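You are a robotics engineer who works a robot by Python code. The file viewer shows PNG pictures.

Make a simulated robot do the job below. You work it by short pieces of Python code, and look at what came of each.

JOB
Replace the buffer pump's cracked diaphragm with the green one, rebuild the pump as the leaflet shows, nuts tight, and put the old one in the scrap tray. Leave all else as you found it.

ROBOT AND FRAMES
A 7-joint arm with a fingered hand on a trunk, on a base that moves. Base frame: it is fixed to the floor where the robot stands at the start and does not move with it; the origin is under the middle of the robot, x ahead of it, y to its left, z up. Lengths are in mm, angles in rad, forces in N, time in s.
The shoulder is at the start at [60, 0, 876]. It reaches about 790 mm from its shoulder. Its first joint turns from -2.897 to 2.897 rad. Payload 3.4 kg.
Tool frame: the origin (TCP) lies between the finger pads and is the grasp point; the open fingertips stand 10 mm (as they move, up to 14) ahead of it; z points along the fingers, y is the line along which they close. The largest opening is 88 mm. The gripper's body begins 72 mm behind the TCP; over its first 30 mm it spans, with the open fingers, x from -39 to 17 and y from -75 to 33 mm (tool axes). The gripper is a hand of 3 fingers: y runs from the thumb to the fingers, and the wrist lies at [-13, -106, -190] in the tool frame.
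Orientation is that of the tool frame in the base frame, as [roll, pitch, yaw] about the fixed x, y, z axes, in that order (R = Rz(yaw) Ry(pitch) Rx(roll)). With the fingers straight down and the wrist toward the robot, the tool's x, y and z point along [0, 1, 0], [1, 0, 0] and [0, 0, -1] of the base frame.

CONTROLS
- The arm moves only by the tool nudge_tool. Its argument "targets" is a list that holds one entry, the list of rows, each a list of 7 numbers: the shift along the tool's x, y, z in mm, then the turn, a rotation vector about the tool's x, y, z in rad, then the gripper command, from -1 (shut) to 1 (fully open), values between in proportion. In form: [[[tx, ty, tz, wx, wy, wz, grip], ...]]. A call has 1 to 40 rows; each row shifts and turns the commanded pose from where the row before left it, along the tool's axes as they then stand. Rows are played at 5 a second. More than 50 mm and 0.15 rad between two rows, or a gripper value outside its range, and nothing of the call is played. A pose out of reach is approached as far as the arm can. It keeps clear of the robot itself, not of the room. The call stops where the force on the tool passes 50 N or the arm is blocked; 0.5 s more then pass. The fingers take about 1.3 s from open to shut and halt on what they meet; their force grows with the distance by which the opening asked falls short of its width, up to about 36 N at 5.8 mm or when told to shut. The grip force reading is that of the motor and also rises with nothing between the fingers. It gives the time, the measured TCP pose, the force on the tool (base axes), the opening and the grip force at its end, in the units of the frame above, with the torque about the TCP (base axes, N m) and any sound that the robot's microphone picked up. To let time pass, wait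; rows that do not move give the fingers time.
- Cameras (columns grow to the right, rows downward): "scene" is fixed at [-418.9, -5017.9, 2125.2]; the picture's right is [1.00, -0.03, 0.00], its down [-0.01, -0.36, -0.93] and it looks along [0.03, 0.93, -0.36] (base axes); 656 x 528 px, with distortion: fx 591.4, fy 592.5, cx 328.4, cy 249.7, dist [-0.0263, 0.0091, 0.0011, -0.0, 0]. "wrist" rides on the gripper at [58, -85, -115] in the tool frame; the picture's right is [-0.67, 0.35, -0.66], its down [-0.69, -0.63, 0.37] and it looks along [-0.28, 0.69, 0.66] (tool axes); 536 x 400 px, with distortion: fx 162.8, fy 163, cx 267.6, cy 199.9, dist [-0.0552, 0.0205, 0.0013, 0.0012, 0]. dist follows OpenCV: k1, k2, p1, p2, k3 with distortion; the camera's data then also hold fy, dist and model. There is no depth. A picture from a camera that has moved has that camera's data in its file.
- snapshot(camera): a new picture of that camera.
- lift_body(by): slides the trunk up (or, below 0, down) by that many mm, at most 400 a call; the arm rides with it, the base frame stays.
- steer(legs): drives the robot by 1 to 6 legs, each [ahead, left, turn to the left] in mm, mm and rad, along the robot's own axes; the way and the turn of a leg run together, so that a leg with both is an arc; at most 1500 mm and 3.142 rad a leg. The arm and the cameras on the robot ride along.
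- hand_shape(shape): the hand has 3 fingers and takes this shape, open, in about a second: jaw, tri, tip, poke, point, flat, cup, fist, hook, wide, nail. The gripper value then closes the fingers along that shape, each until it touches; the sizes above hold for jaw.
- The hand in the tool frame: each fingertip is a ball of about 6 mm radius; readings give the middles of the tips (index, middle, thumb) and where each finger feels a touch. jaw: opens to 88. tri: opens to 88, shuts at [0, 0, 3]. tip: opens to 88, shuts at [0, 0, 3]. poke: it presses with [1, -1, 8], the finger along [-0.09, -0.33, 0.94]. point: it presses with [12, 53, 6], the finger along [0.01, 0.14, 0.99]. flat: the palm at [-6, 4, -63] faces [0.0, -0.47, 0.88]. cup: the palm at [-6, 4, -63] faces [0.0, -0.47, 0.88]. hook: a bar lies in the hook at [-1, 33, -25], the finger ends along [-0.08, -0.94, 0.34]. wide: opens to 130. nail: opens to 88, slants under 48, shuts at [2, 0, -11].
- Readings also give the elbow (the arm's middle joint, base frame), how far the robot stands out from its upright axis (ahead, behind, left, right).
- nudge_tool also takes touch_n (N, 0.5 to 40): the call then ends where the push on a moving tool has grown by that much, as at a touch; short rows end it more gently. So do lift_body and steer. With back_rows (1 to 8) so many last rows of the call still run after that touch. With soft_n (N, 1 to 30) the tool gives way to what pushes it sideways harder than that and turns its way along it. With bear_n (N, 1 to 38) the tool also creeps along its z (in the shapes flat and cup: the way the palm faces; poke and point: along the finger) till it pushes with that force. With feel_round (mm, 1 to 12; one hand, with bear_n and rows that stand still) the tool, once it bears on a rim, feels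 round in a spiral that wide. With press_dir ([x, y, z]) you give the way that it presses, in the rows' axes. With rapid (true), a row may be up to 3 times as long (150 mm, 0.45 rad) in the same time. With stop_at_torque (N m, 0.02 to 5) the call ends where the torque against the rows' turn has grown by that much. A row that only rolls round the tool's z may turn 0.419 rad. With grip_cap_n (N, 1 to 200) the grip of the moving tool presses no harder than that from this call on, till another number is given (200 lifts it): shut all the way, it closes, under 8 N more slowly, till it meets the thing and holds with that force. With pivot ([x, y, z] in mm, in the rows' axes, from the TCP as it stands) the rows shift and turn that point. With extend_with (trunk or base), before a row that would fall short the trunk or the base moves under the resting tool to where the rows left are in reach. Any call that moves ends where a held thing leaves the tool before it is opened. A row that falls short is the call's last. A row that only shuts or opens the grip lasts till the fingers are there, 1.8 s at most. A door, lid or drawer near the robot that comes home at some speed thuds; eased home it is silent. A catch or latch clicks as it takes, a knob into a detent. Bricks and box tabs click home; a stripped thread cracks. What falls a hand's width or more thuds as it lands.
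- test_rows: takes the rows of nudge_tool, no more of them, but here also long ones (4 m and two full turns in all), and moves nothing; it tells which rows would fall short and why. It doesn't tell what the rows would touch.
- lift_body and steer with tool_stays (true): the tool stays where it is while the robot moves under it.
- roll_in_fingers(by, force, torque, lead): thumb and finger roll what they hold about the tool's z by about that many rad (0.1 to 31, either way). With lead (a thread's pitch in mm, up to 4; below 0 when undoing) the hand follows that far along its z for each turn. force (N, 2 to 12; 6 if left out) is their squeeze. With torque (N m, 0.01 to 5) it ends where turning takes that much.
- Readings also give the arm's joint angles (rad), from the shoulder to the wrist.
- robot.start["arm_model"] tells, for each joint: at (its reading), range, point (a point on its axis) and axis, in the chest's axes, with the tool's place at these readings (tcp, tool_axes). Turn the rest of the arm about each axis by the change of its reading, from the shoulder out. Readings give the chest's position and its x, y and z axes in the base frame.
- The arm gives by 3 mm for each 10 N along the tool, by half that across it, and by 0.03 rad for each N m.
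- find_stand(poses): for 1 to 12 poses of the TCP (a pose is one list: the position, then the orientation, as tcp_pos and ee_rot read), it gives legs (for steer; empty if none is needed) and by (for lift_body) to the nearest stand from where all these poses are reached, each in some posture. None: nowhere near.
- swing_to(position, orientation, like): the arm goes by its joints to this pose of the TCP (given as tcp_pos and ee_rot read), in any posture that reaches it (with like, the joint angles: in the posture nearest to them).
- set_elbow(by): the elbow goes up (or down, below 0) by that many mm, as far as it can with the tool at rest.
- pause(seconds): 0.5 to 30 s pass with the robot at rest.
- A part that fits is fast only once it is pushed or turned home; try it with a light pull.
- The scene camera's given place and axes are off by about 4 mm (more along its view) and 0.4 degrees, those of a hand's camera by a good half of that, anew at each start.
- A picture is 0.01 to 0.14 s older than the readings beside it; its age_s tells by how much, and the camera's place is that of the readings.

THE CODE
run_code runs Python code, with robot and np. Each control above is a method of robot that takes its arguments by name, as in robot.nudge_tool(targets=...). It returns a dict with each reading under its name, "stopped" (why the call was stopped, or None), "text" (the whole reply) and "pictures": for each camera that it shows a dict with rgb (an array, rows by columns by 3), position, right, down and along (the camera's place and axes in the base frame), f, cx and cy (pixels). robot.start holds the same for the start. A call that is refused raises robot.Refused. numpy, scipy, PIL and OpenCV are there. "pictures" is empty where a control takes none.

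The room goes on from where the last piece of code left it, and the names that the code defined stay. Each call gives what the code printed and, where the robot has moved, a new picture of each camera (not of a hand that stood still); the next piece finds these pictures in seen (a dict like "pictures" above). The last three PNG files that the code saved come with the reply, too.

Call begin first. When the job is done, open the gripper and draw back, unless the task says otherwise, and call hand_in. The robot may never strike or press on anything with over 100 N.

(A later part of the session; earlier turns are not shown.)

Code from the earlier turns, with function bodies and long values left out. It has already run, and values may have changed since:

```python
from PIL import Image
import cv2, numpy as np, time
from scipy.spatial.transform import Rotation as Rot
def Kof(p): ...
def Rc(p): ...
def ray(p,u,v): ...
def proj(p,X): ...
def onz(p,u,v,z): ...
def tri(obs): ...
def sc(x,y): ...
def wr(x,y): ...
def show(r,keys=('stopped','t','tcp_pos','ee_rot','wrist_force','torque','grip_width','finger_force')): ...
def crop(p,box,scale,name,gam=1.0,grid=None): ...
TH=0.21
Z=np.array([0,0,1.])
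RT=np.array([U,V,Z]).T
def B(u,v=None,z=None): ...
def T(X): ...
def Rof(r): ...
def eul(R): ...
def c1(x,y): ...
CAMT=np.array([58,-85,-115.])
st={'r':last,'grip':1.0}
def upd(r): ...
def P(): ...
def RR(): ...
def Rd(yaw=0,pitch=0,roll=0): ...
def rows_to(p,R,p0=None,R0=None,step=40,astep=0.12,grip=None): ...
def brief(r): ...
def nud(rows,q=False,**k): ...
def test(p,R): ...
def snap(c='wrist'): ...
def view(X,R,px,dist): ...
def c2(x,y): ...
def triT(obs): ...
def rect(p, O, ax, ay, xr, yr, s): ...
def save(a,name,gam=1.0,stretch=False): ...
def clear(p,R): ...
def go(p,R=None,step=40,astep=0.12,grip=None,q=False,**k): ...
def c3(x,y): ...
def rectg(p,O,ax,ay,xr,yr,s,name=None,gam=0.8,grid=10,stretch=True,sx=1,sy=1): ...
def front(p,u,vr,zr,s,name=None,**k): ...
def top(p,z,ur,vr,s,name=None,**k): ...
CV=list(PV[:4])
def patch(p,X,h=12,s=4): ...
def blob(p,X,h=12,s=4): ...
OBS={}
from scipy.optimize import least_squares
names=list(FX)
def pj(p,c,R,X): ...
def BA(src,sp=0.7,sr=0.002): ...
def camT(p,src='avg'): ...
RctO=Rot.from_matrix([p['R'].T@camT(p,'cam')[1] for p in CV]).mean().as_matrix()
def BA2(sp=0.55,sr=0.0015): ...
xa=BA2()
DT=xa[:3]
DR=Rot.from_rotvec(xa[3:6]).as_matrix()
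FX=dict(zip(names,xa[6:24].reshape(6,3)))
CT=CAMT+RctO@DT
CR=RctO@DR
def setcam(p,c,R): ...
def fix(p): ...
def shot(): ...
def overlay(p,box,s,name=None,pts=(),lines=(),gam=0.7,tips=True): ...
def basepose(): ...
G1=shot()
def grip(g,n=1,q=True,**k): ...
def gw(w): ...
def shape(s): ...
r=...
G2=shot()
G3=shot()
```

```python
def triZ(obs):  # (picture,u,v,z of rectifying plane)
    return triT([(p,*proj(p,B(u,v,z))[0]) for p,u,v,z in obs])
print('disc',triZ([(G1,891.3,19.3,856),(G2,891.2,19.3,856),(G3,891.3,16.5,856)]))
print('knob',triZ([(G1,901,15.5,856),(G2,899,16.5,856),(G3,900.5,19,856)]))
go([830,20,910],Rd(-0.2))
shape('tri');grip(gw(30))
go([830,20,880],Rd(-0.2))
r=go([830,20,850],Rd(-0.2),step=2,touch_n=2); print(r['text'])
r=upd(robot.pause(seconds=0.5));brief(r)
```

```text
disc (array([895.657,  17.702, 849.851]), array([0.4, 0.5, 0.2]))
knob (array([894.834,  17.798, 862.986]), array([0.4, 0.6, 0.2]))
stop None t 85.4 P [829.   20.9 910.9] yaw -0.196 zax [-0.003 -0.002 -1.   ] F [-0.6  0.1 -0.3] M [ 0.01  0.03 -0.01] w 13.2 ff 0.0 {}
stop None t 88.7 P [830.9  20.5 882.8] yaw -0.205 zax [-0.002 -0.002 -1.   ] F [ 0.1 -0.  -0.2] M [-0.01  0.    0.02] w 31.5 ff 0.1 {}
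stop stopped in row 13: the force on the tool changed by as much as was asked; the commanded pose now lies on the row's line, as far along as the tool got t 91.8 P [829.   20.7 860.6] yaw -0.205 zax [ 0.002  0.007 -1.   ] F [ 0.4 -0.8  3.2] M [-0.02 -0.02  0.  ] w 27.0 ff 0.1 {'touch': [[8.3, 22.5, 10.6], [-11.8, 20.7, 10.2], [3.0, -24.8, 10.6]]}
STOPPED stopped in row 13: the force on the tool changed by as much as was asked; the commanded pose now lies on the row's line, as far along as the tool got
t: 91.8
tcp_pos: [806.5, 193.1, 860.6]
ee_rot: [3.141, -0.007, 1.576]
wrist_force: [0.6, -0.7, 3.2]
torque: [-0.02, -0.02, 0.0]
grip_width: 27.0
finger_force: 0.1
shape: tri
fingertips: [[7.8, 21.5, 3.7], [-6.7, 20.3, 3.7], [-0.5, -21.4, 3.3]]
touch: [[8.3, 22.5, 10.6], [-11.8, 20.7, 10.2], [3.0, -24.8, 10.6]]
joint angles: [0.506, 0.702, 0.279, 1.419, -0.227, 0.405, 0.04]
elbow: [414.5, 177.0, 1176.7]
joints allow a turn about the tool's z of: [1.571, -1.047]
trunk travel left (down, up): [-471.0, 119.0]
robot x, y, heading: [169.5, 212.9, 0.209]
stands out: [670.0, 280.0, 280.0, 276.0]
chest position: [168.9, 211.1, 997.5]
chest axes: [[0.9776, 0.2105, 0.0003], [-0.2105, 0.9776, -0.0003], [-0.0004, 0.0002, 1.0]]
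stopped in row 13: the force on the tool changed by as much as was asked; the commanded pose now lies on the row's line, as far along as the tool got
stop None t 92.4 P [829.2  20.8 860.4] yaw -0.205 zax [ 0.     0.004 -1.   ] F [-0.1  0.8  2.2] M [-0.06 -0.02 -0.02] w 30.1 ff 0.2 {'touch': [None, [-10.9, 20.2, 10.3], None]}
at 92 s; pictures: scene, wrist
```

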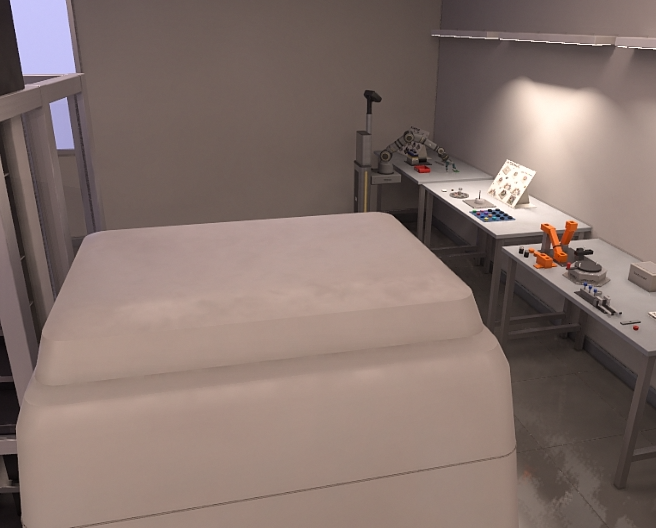

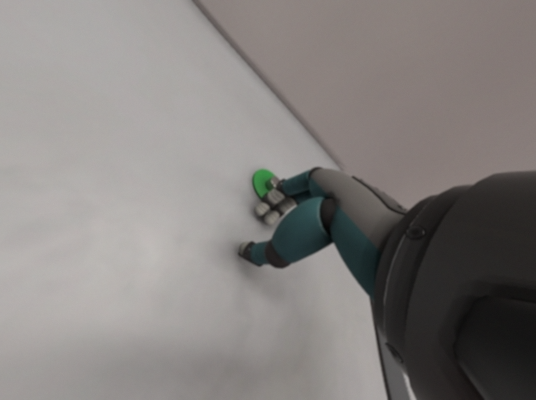

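```python
go([830,20,880],Rd(-0.2));go([845,-30,880],Rd(-0.2)); G4=shot()
go([890,-45,885],Rd(-0.1)); G5=shot()
def circ(c,r,z,n=24):
    a=np.linspace(0,2*np.pi,n+1); return np.c_[c[0]+r*np.cos(a),c[1]+r*np.sin(a),np.full(n+1,z)]
def around(p,X,h=35):
    c=proj(p,B(X))[0].round().astype(int); x=int(np.clip(c[0]-h,0,536-2*h));y=int(np.clip(c[1]-h,0,400-2*h)); return (x,y,x+2*h,y+2*h)
gc=[893.5,18]
L=[circ(gc,23,850),circ(gc,23,853),circ(gc,7.5,853),circ(gc,7.5,865)]
save(np.hstack([overlay(p,around(p,[*gc,856]),6,lines=L) for p in (G3,G4,G5)]),'a.png')
save(np.hstack([overlay(p,around(p,[*gc,856]),6) for p in (G3,G4,G5)]),'b.png')
```

```text
stop None t 93.2 P [832.   19.3 880.1] yaw -0.196 zax [ 0.     0.004 -1.   ] F [-0.1 -0.7  0.2] M [0.03 0.   0.  ] w 30.2 ff 0.0 {}
stop None t 94.2 P [843.8 -30.  879.7] yaw -0.197 zax [-0.004 -0.004 -1.   ] F [0.2 0.1 0.3] M [0.   0.01 0.01] w 29.9 ff 0.2 {}
stop None t 95.3 P [888.8 -42.2 883.2] yaw -0.106 zax [ 0.004  0.006 -1.   ] F [ 0.5 -0.7  1.1] M [0.   0.01 0.01] w 29.9 ff 0.0 {}
at 95 s; pictures: scene, wrist, a.png, b.png
```

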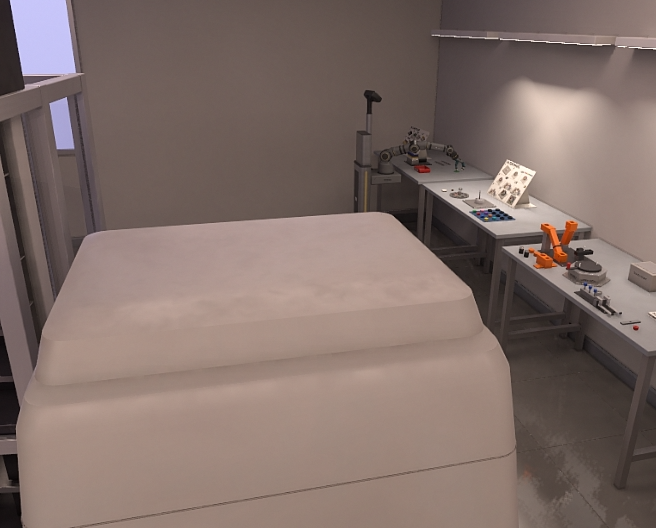

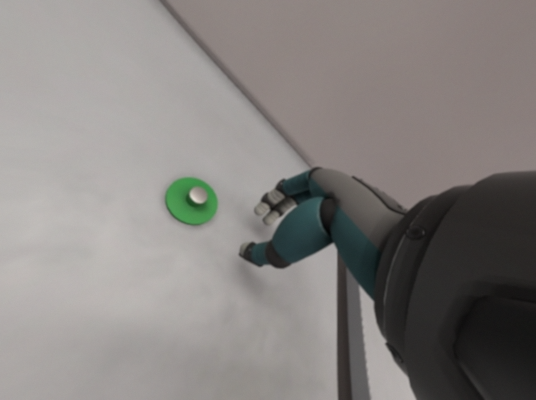

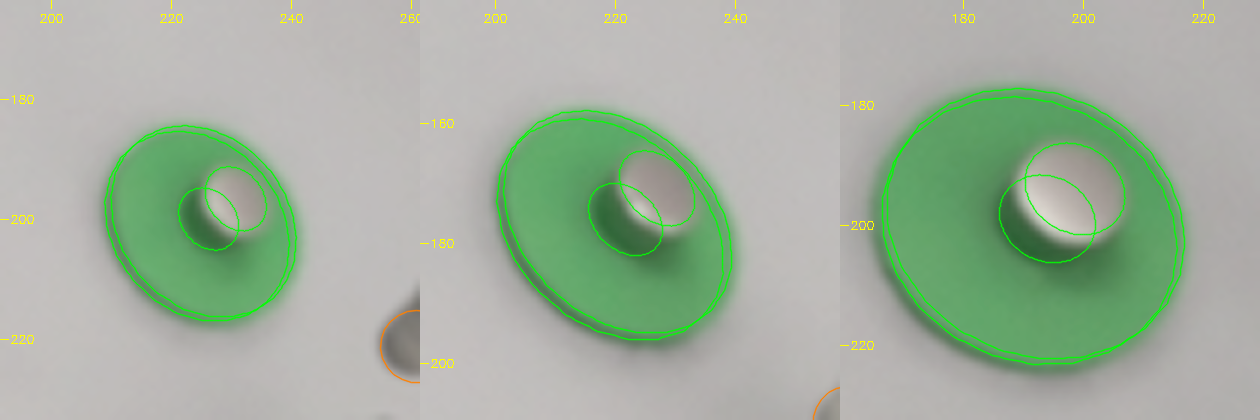

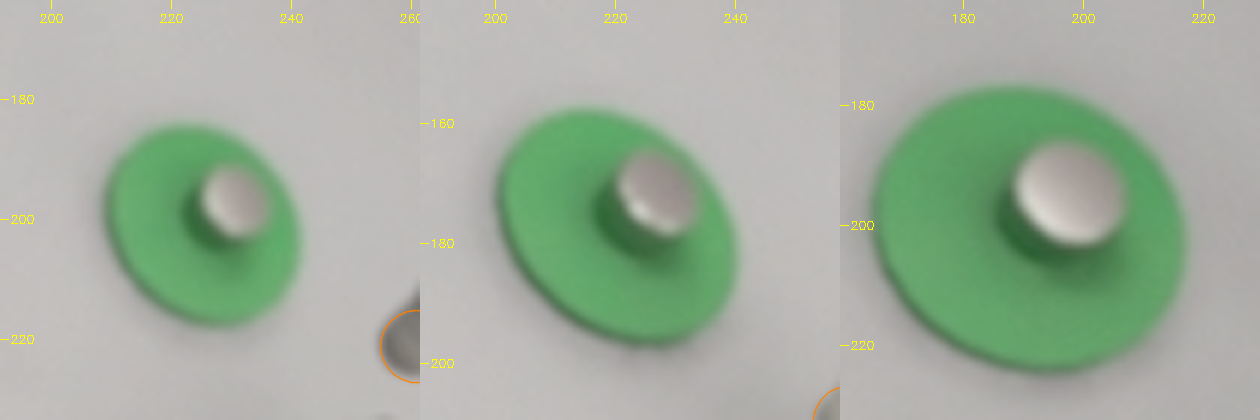

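```python
def gop(p,R,tol=0.9,n=3,**k):
    p=np.array(p,float); r=go(p,R,q=True,**k)
    for i in range(n):
        if r['stopped']: break
        e=p-P(); w=Rot.from_matrix(R@RR().T).as_rotvec()
        if np.linalg.norm(e)<tol and np.linalg.norm(w)<0.007: break
        r=go(P()+0.7*e,Rot.from_rotvec(0.6*w).as_matrix()@RR(),q=True,**k)
    brief(r); return r
def rel(d,step=10,grip=None,q=False,**k):
    return go(P()+np.array(d,float),RR(),step=step,grip=grip,q=q,**k)
grip(gw(34))
Rg=Rd(-0.2)
go([880,-10,895],Rg)
gop(np.array([*gc,885])-Rg@[0,1,0],Rg)
r=go(np.array([*gc,865])-Rg@[0,1,0],Rg,step=4,touch_n=3)
p=shot();print(p['tcp'],p['tips']);overlay(p,(200,160,320,290),7,'a.png',lines=L)
```

```text
stop None t 96.6 P [880.3 -13.3 896.1] yaw -0.196 zax [ 0.003 -0.006 -1.   ] F [ 0.2 -0.  -0.5] M [ 0.01 -0.   -0.03] w 32.7 ff 0.0 {}
stop None t 99.1 P [892.6  16.9 886.9] yaw -0.196 zax [ 0.007 -0.    -1.   ] F [0.3 0.3 0.8] M [ 0.03 -0.03  0.  ] w 32.7 ff 0.1 {}
stop None t 100.7 P [892.3  18.2 864.2] yaw -0.200 zax [ 0.001 -0.006 -1.   ] F [ 0.1 -0.2  2.9] M [-0.05 -0.05  0.  ] w 32.8 ff 0.0 {'touch': [None, [-9.4, 20.5, 10.2], None]}
[892.415  18.916 864.268] [[  7.4  22.6   4. ]
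 [ -6.2  21.5   2.9]
 [  0.2 -22.5   2.6]]
at 101 s; pictures: scene, wrist, a.png
```

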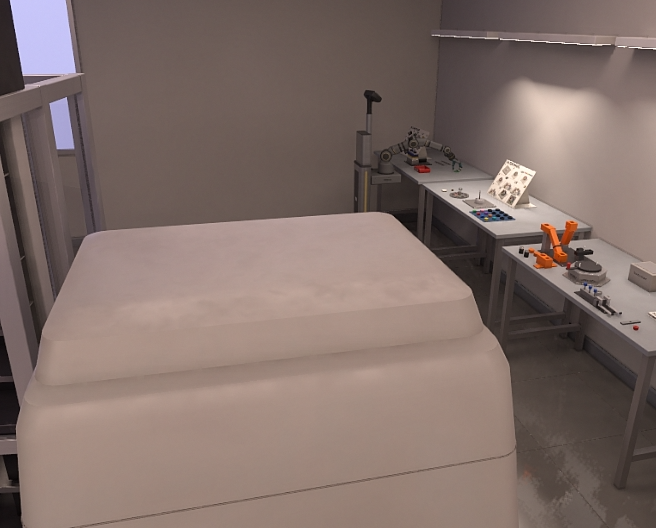

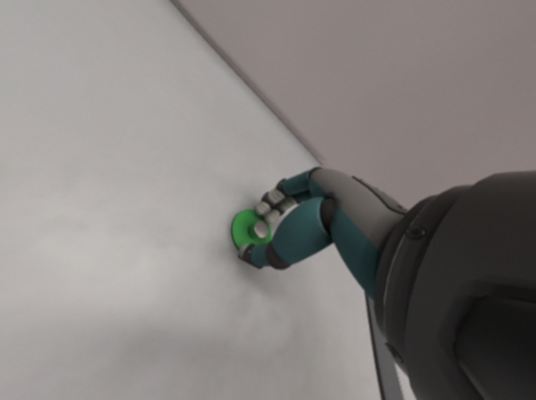

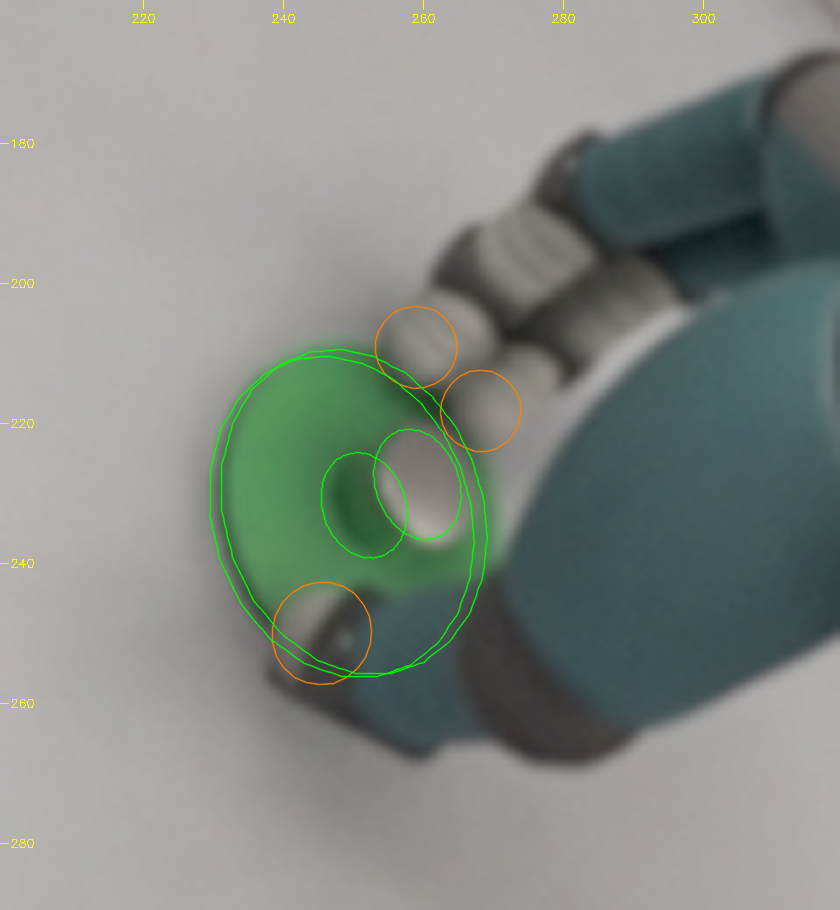

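```python
rel([0,-0.8,1.3])
grip(gw(22),2,q=False)
grip(-1,2,q=False,grip_cap_n=8)
p0=shot()
rel([0,0,25],step=6)
p=shot();print(p['tcp'],p['tips'])
save(np.hstack([overlay(x,(210,180,300,280),7) for x in (p0,p)]),'a.png')
```

```text
stop None t 101.2 P [892.4  18.  864. ] yaw -0.200 zax [-0.001 -0.006 -1.   ] F [-0.1  1.   2.5] M [-0.02 -0.04  0.03] w 33.6 ff 0.0 {'touch': [[5.5, 24.5, 10.4], [-9.4, 20.5, 9.9], None]}
stop None t 102.5 P [891.2  17.8 863.2] yaw -0.201 zax [-0.    -0.005 -1.   ] F [-0.  -0.6 -0.4] M [ 0.03 -0.03 -0.02] w 20.7 ff 10.6 {'touch': [[10.1, 14.2, 8.1], [-5.4, 10.6, 1.4], [-0.2, -3.4, 0.8]]}
[[7.0, 13.7, 2.5], [-7.2, 13.8, 1.8], [1.0, -9.7, -0.3]] {'touch': [[10.1, 14.2, 8.1], [-5.4, 10.6, 1.4], [-0.2, -3.4, 0.8]]}
stop None t 103.0 P [891.3  17.9 863.1] yaw -0.201 zax [-0.    -0.005 -1.   ] F [-0.6  0.4  1.1] M [-0.   -0.01 -0.02] w 16.9 ff 8.7 {'touch': [[4.6, 9.1, 2.7], [-4.5, 9.7, 2.7], [0.0, -3.5, 1.5]]}
[[7.3, 12.9, 1.7], [-7.1, 12.9, 3.2], [0.8, -7.5, 0.6]] {'touch': [[4.6, 9.1, 2.7], [-4.5, 9.7, 2.7], [0.0, -3.5, 1.5]]}
stop None t 104.5 P [893.   17.4 888.4] yaw -0.201 zax [-0.    -0.005 -1.   ] F [0.5 0.7 0.3] M [ 0.01 -0.01  0.  ] w 16.2 ff 8.5 {'touch': [[4.7, 8.8, 2.0], [-5.0, 9.5, 2.1], [0.0, -4.3, 0.8]]}
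[892.821  18.177 888.438] [[ 7.3 12.9  1.7]
 [-6.7 14.1  3.5]
 [ 0.8 -7.5  0.6]]
at 104 s; pictures: scene, wrist, a.png
```

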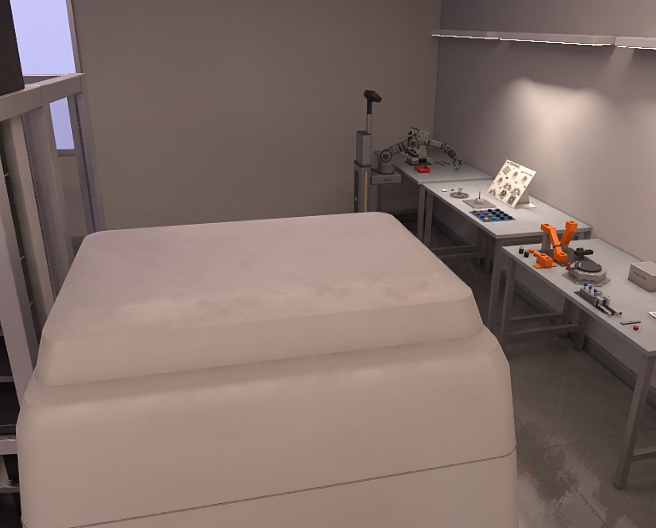

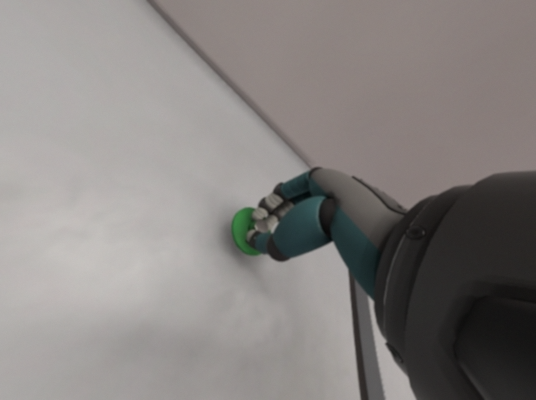

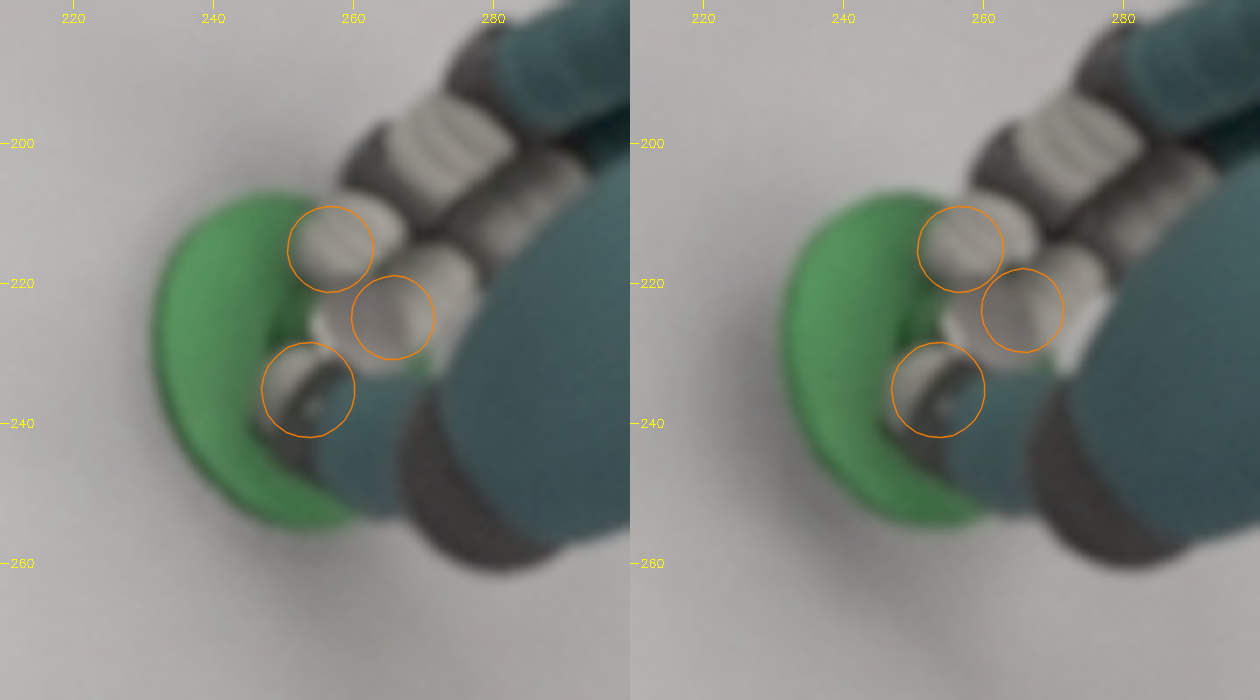

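```python
go([860,30,930],Rg,step=20)
go([740,60,960],Rd(0),step=25)
r=upd(robot.steer(legs=[[-150,0,0],[0,215,0]]));brief(r);print(basepose())
go([690,255,900],Rd(0),step=25)
go([690,255,872],Rd(0),step=10)
r=go([690,255,858],Rd(0),step=1.5,touch_n=1.5)
p=shot();overlay(p,(160,140,340,300),6,'a.png');print(r['text'])
```

```text
stop None t 105.7 P [859.7  31.1 928.8] yaw -0.202 zax [-0.003  0.005 -1.   ] F [ 0.2 -0.2  0. ] M [0.   0.05 0.  ] w 16.2 ff 8.7 {'touch': [[3.8, 9.0, 1.8], [-5.2, 10.2, 3.0], [-0.1, -3.6, 0.7]]}
stop None t 107.5 P [741.6  59.6 964.4] yaw 0.003 zax [ 0.003 -0.006 -1.   ] F [0.3 0.  0.2] M [ 0.03 -0.03  0.  ] w 15.4 ff 8.1 {'touch': [[5.2, 9.6, 3.0], [-5.2, 9.4, 2.9], [0.2, -3.9, 1.2]]}
OFF by 4.704578857173138 t: 107.5
tcp_pos: [712.9, 212.9, 964.4]
ee_rot: [3.139, 0.006, 1.784]
wrist_force: [0.3, 0.1, 0.2]
torque: [0.03, -0.02, 0.0]
grip_width: 15.4
finger_force: 8.1
shape: tri
fingertips: [[8.3, 13.1, 3.4], [-6.7, 14.1, 3.5], [0.8, -7.5, 0.6]]
touch: [[5.2, 9.6, 3.0], [-5.2, 9.4, 2.9], [0.2, -3.9, 1.2]]
stop None t 110.1 P [595.1 277.3 962.6] yaw 0.005 zax [ 0.006 -0.005 -1.   ] F [ 0.5 -0.1  0. ] M [-0.01 -0.05  0.01] w 15.4 ff 8.0 {'touch': [[5.3, 9.6, 2.3], [-5.3, 9.4, 2.6], [0.1, -3.6, 0.5]]}
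(array([ 62.244, 389.89 ]), 0.007000000000000006)
stop None t 111.7 P [687.5 253.9 901.2] yaw 0.001 zax [-0.005 -0.001 -1.   ] F [ 0.2 -0.5 -0.5] M [-0.02  0.01  0.01] w 15.4 ff 8.1 {'touch': [[4.4, 10.1, 2.9], [-4.3, 10.7, 2.8], [-0.4, -4.8, 0.7]]}
stop None t 112.8 P [692.2 254.8 871.9] yaw 0.001 zax [-0.003 -0.001 -1.   ] F [-0.4  0.1  0. ] M [-0.01 -0.01 -0.02] w 15.4 ff 8.0 {'touch': [[4.9, 10.4, 2.8], [-4.3, 10.2, 3.4], [-0.5, -3.5, 1.3]]}
stop stopped in row 8: the force on the tool changed by as much as was asked; the commanded pose now lies on the row's line, as far along as the tool got t 114.9 P [691.5 256.  864.1] yaw 0.002 zax [-0.001 -0.002 -1.   ] F [-0.5 -0.4  0.4] M [-0.01 -0.03  0.01] w 15.4 ff 8.2 {'touch': [[5.2, 10.9, 5.8], [-4.7, 10.6, 3.1], [0.2, -4.1, 1.0]]}
STOPPED stopped in row 8: the force on the tool changed by as much as was asked; the commanded pose now lies on the row's line, as far along as the tool got
t: 114.9
tcp_pos: [622.9, 394.5, 864.1]
ee_rot: [-3.141, 0.002, 1.783]
wrist_force: [-0.4, -0.5, 0.4]
torque: [0.0, -0.03, 0.01]
grip_width: 15.4
finger_force: 8.2
shape: tri
fingertips: [[8.3, 13.1, 3.4], [-6.5, 12.2, 3.8], [0.8, -7.5, 0.6]]
touch: [[5.2, 10.9, 5.8], [-4.7, 10.6, 3.1], [0.2, -4.1, 1.0]]
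joint angles: [0.572, 0.744, 0.386, 1.361, -0.099, 0.457, -0.286]
elbow: [226.2, 346.2, 1168.5]
joints allow a turn about the tool's z of: [1.571, -0.873]
trunk travel left (down, up): [-471.0, 119.0]
robot x, y, heading: [-20.4, 394.1, 0.217]
stands out: [674.0, 260.0, 276.0, 274.0]
chest position: [-20.3, 394.4, 998.3]
chest axes: [[0.9769, 0.2135, 0.0001], [-0.2135, 0.9769, -0.0002], [-0.0002, 0.0002, 1.0]]
stopped in row 8: the force on the tool changed by as much as was asked; the commanded pose now lies on the row's line, as far along as the tool got
at 115 s; pictures: scene, wrist, a.png
```

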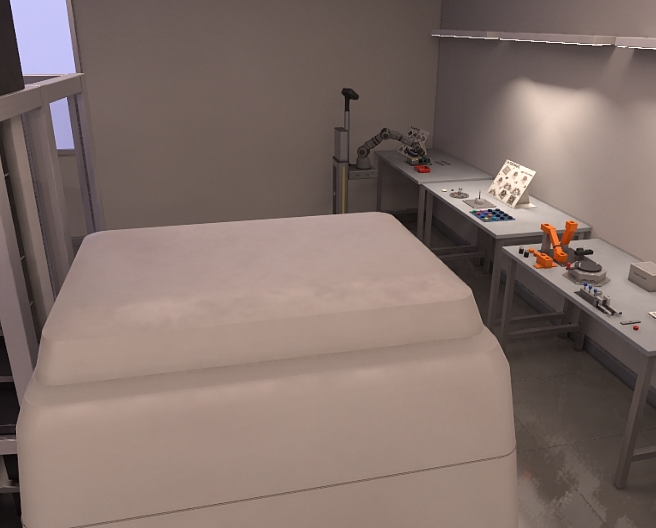

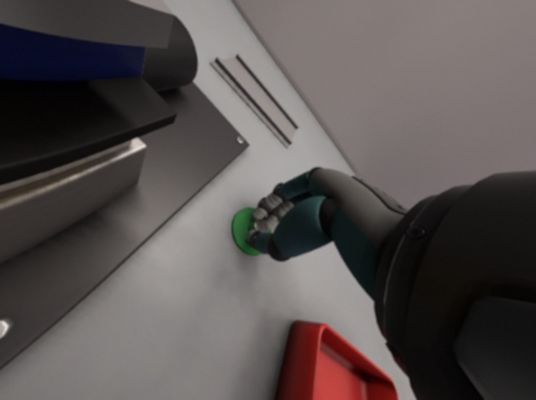

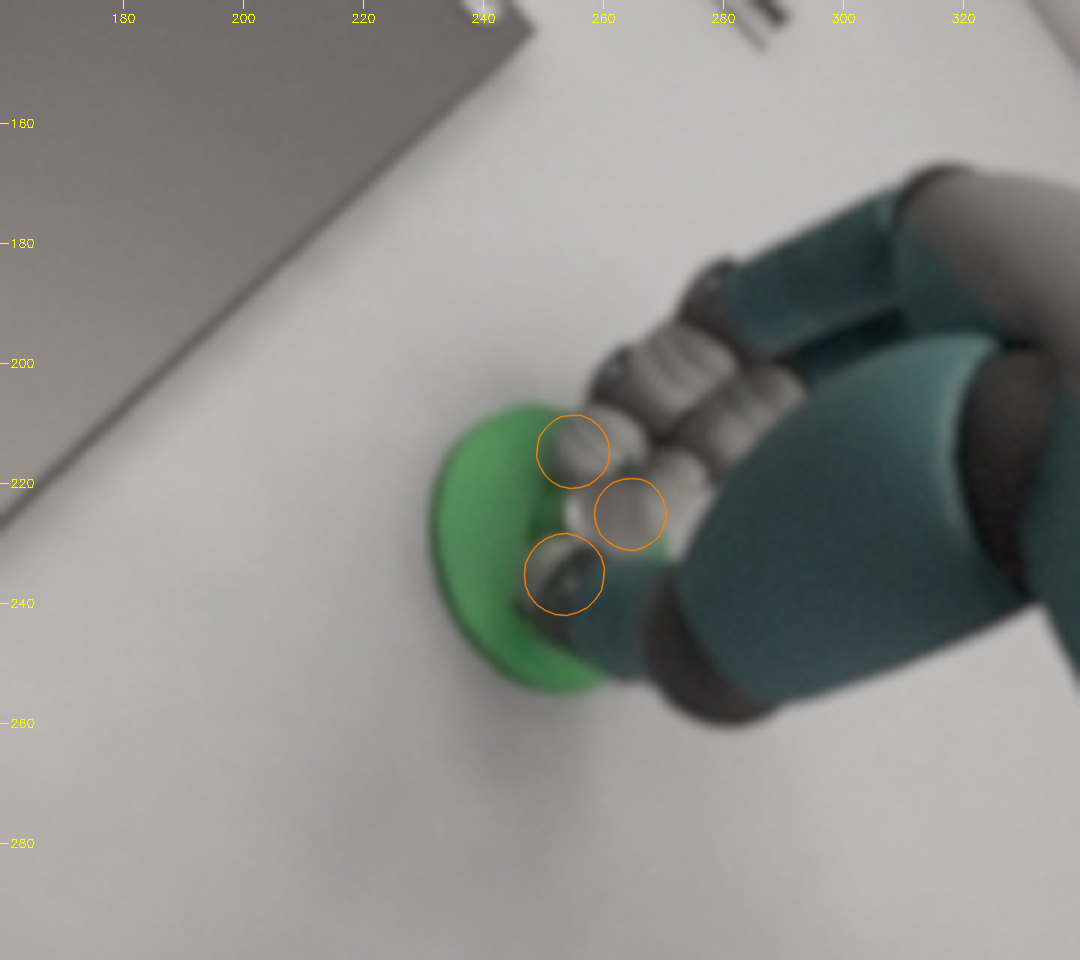

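```python
grip(gw(32),3,q=False)
rel([0,-5,60],step=15)
go([660,280,1020],Rd(0))
go([610,320,1040],Rd(0)); p=shot()
def feats(p,ks=None,show=None):
    out={};ims=[]
    for k in ks or names:
        Y,c,xy=blob(p,FX[k]); a=patch(p,FX[k]).copy()
        if Y is not None and c>35: out[k]=Y; cv2.drawMarker(a,(int(xy[0]),int(xy[1])),(255,0,0),0,8)
        ims.append(a)
    if show: save(np.hstack(ims),show)
    return out
for k,Y in feats(p,show='a.png').items(): print(k,(Y-FX[k]).round(1))
top(p,854,(640,740),(200,310),7,'b.png')
```

```text
stop None t 117.0 P [691.4 256.2 864.2] yaw 0.002 zax [-0.001 -0.002 -1.   ] F [0.7 0.1 0.7] M [ 0.    0.   -0.02] w 32.5 ff 0.0 {'touch': [[4.0, 24.3, 10.2], None, None]}
[[8.5, 22.1, 4.1], [-7.1, 22.3, 3.2], [-0.7, -22.6, 2.1]] {'touch': [[4.0, 24.3, 10.2], None, None]}
stop None t 118.5 P [690.7 251.6 924. ] yaw 0.002 zax [-0.001 -0.002 -1.   ] F [ 0.1  0.1 -0.1] M [ 0.    0.01 -0.02] w 32.5 ff 0.1 {}
stop None t 119.7 P [ 657.8  278.3 1021. ] yaw -0.009 zax [ 0.005  0.004 -1.   ] F [-0.3 -0.   0.6] M [ 0.01 -0.   -0.01] w 32.5 ff 0.0 {}
stop None t 120.7 P [ 609.7  319.9 1035.8] yaw 0.001 zax [ 0.005 -0.004 -1.   ] F [0.2 0.4 0.3] M [-0.03 -0.03 -0.05] w 32.5 ff 0.1 {}
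OFF by 4.212136688321874 t: 120.7
tcp_pos: [529.6, 440.0, 1035.8]
ee_rot: [3.137, 0.004, 1.782]
wrist_force: [0.1, 0.4, 0.3]
torque: [-0.02, -0.03, -0.05]
grip_width: 32.5
finger_force: 0.1
shape: tri
fingertips: [[7.0, 21.7, 3.8], [-7.1, 22.3, 3.2], [-0.7, -22.6, 2.1]]
joint angles: [0.618, 0.187, 0.454, 1.583, 0.047, 0.75
studL [-0.4  0.1  0. ]
studR [-0.2  0.4  0. ]
scrNL [-0.3  0.4  0. ]
scrNR [-0.4  0.2  0. ]
scrFL [-0.6  0.2  0. ]
scrFR [-0.6  0.6  0. ]
at 121 s; pictures: scene, wrist, a.png, b.png
```

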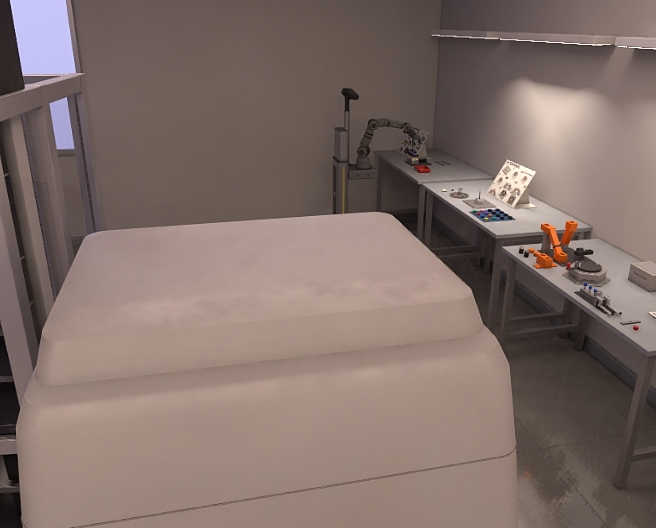

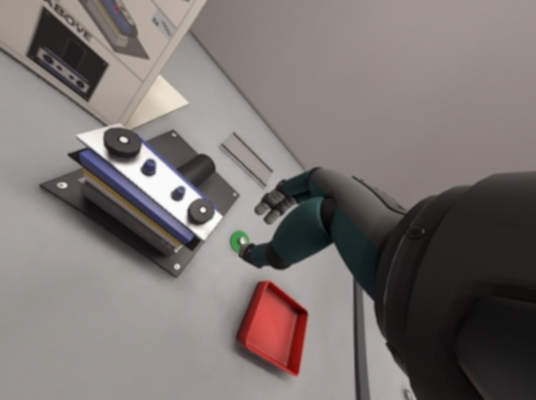

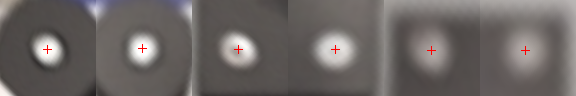

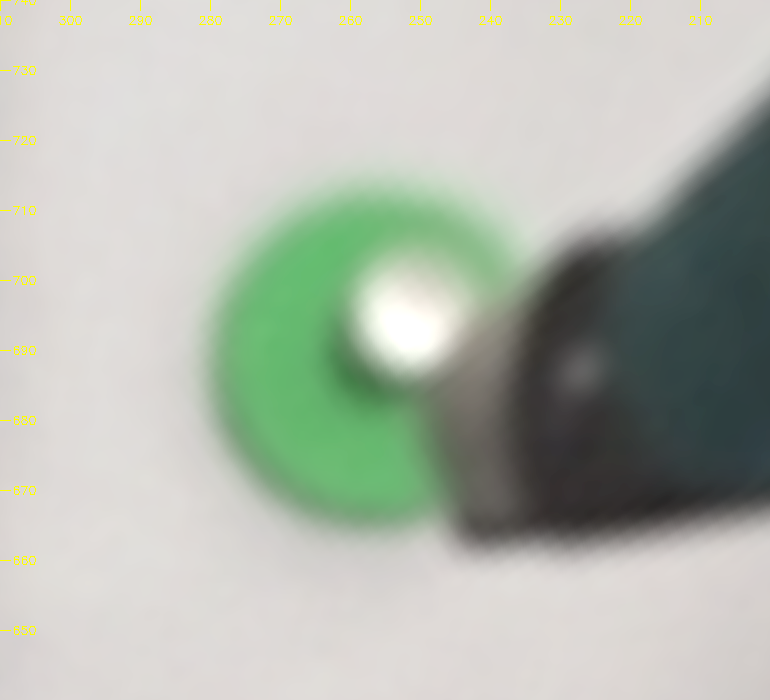

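```python
PY=-0.008; PC=np.array([621.8,416.75]); R0=Rd(PY)
SL=FX['studL'][:2].copy();SR=FX['studR'][:2].copy()
shape('tip');grip(gw(44),2,grip_cap_n=200)
go([*SR,1010],R0)
gop([*SR,990],R0)
go([*SR,974],R0,step=4,touch_n=3)
gop([*SR,974],R0)
p=shot();N0=p;print(p['tcp'],p['tips']);overlay(p,(160,160,320,300),7,'a.png',lines=[circ(SR,15,976),circ(SR,15,965)])
```

```text
stop None t 124.2 P [ 620.6  364.8 1011.4] yaw -0.008 zax [-0.005  0.003 -1.   ] F [ 0.7 -0.1 -0.2] M [-0.04 -0.04  0.01] w 43.6 ff 0.0 {}
stop None t 125.4 P [621.9 364.2 990.3] yaw -0.007 zax [ 0.006 -0.001 -1.   ] F [-1.   0.6  0.1] M [ 0.04 -0.03  0.03] w 43.6 ff 0.1 {}
stop None t 126.9 P [622.4 364.7 975.7] yaw -0.008 zax [-0.004  0.003 -1.   ] F [0.1 0.7 0.1] M [0.04 0.02 0.03] w 43.6 ff 0.0 {}
stop None t 129.6 P [621.  363.5 974.6] yaw -0.007 zax [-0.004  0.    -1.   ] F [ 0.1 -0.   0.4] M [-0.01  0.02  0.03] w 43.6 ff 0.1 {}
[621.213 363.844 975.319] [[ -0.3  27.6   2.8]
 [ -7.3  -2.9 -39.4]
 [ -0.2 -28.2   3.1]]
at 130 s; pictures: scene, wrist, a.png
```

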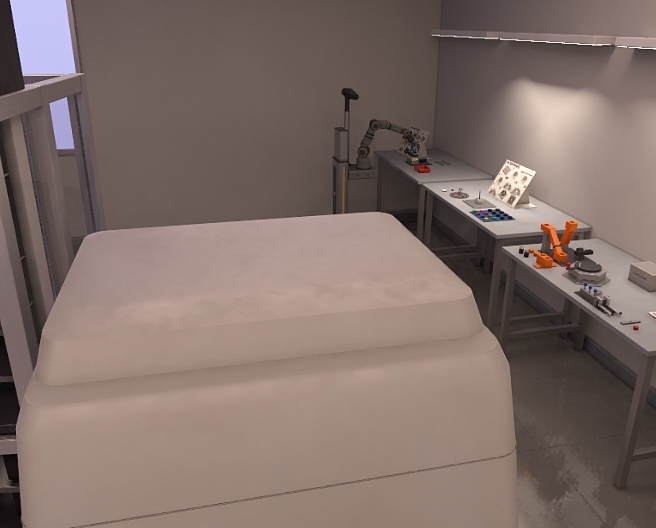

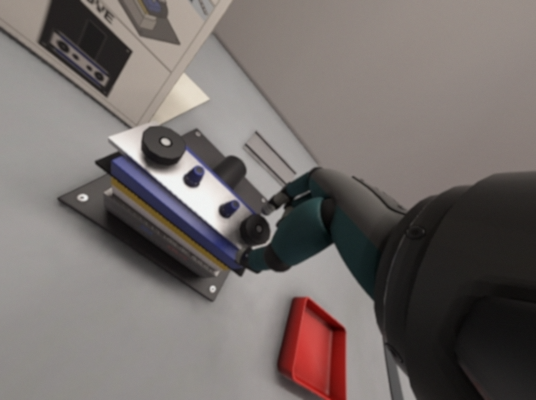

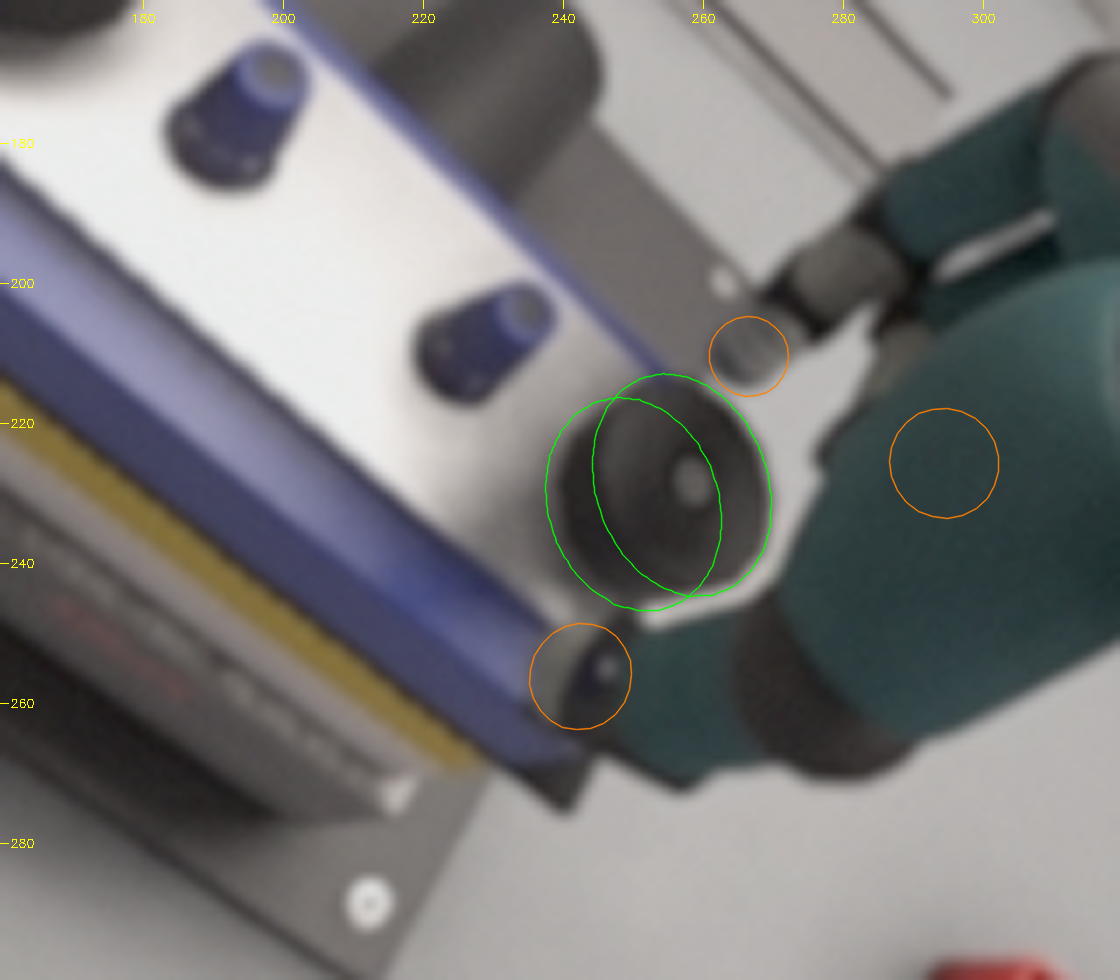

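```python
rel([0,0.8,-1.5])
r=upd(robot.roll_in_fingers(by=-6.28,force=8,lead=-1.0));print(r['text'])
p=shot();print(p['tcp'],p['tips']);overlay(p,(200,180,300,280),8,'a.png',lines=[circ(SR,14.5,976),circ(SR,14.5,966)])
```

```text
stop None t 130.2 P [621.2 366.1 974.2] yaw -0.009 zax [-0.002  0.002 -1.   ] F [ 0.5 -0.6  0.1] M [ 0.01 -0.02  0.  ] w 43.6 ff 0.1 {}
t: 182.7
tcp_pos: [533.2, 485.9, 986.3]
ee_rot: [3.135, -0.007, 0.031]
wrist_force: [-0.6, 1.0, -0.2]
mean force: [0.25, -0.01, 0.23]
torque: [-0.01, 0.0, 0.02]
grip_width: 0.0
finger_force: 8.2
shape: tip
fingertips: [[2.7, 1.2, 2.9], [-6.8, -1.7, -48.8], [-0.6, -5.0, 1.5]]
joint angles: [-0.199, 0.735, -0.082, 0.922, -0.565, 1.688, 1.88]
elbow: [223.6, 482.2, 1167.5]
trunk travel left (down, up): [-471.0, 119.0]
robot x, y, heading: [-20.4, 394.1, 0.217]
stands out: [656.0, 260.0, 276.0, 274.0]
chest position: [-20.0, 393.6, 997.3]
chest axes: [[0.9769, 0.2135, 0.0], [-0.2135, 0.9769, -0.0007], [-0.0001, 0.0007, 1.0]]
fingers rolled: -4.538
strokes: 3
stopped: the grip shut on nothing
[623.38  364.567 986.158] [[  2.7   1.2   2.9]
 [ -6.8  -1.7 -48.8]
 [ -0.6  -5.    1.5]]
at 183 s; pictures: scene, wrist, a.png
```

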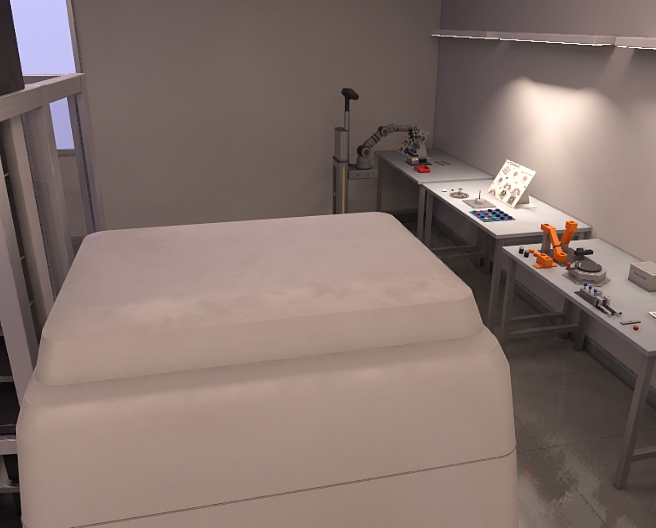

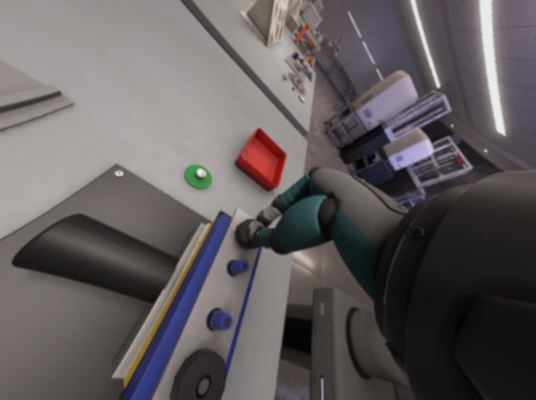

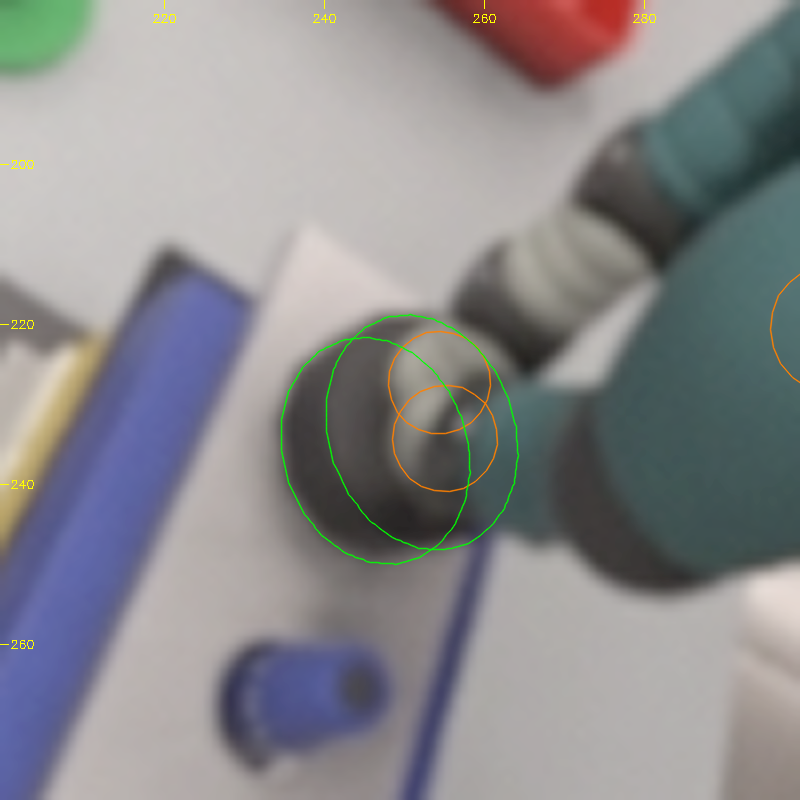

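```python
st['grip']=-1
rel([0,0,20],grip=gw(44))
go([*SR,1005],R0); print(st['r']['text'])
go([600,330,1000],R0); p=shot()
overlay(p,(100,100,280,260),7,'a.png',lines=[circ(SR,14.5,976),circ(SR,14.5,966),circ(SL,14.5,976),circ(SL,14.5,966)])
```

```text
stop None t 183.8 P [ 623.8  365.4 1005. ] yaw -1.750 zax [ 0.006 -0.008 -1.   ] F [ 0.7 -0.4 -0.7] M [-0.   -0.06  0.01] w 43.1 ff 0.0 {}
stop None t 188.2 P [ 621.   364.8 1006.8] yaw -0.009 zax [ 0.001  0.003 -1.   ] F [-0.6 -0.6  0.3] M [0.   0.01 0.02] w 43.2 ff 0.0 {}
t: 188.2
tcp_pos: [531.3, 486.2, 1006.8]
ee_rot: [3.141, -0.003, 1.772]
wrist_force: [-0.5, -0.7, 0.3]
torque: [0.0, 0.01, 0.02]
grip_width: 43.2
finger_force: 0.0
shape: tip
fingertips: [[0.4, 28.3, 2.5], [-7.7, -2.7, -39.4], [0.2, -29.2, 2.2]]
joint angles: [0.288, 0.206, 0.213, 1.637, 0.014, 0.66, -0.087]
elbow: [126.2, 407.3, 1243.6]
joints allow a turn about the tool's z of: [1.92, -1.571]
trunk travel left (down, up): [-471.0, 119.0]
robot x, y, heading: [-20.4, 394.1, 0.217]
stands out: [604.0, 260.0, 276.0, 274.0]
chest position: [-20.2, 393.3, 997.3]
chest axes: [[0.9769, 0.2135, 0.0002], [-0.2135, 0.9769, -0.0005], [-0.0003, 0.0004, 1.0]]
stop None t 189.2 P [601.6 328.1 998.8] yaw -0.009 zax [-0.002  0.003 -1.   ] F [-0.1 -0.9 -0.2] M [ 0.    0.   -0.01] w 43.2 ff 0.0 {}
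at 189 s; pictures: scene, wrist, a.png
```

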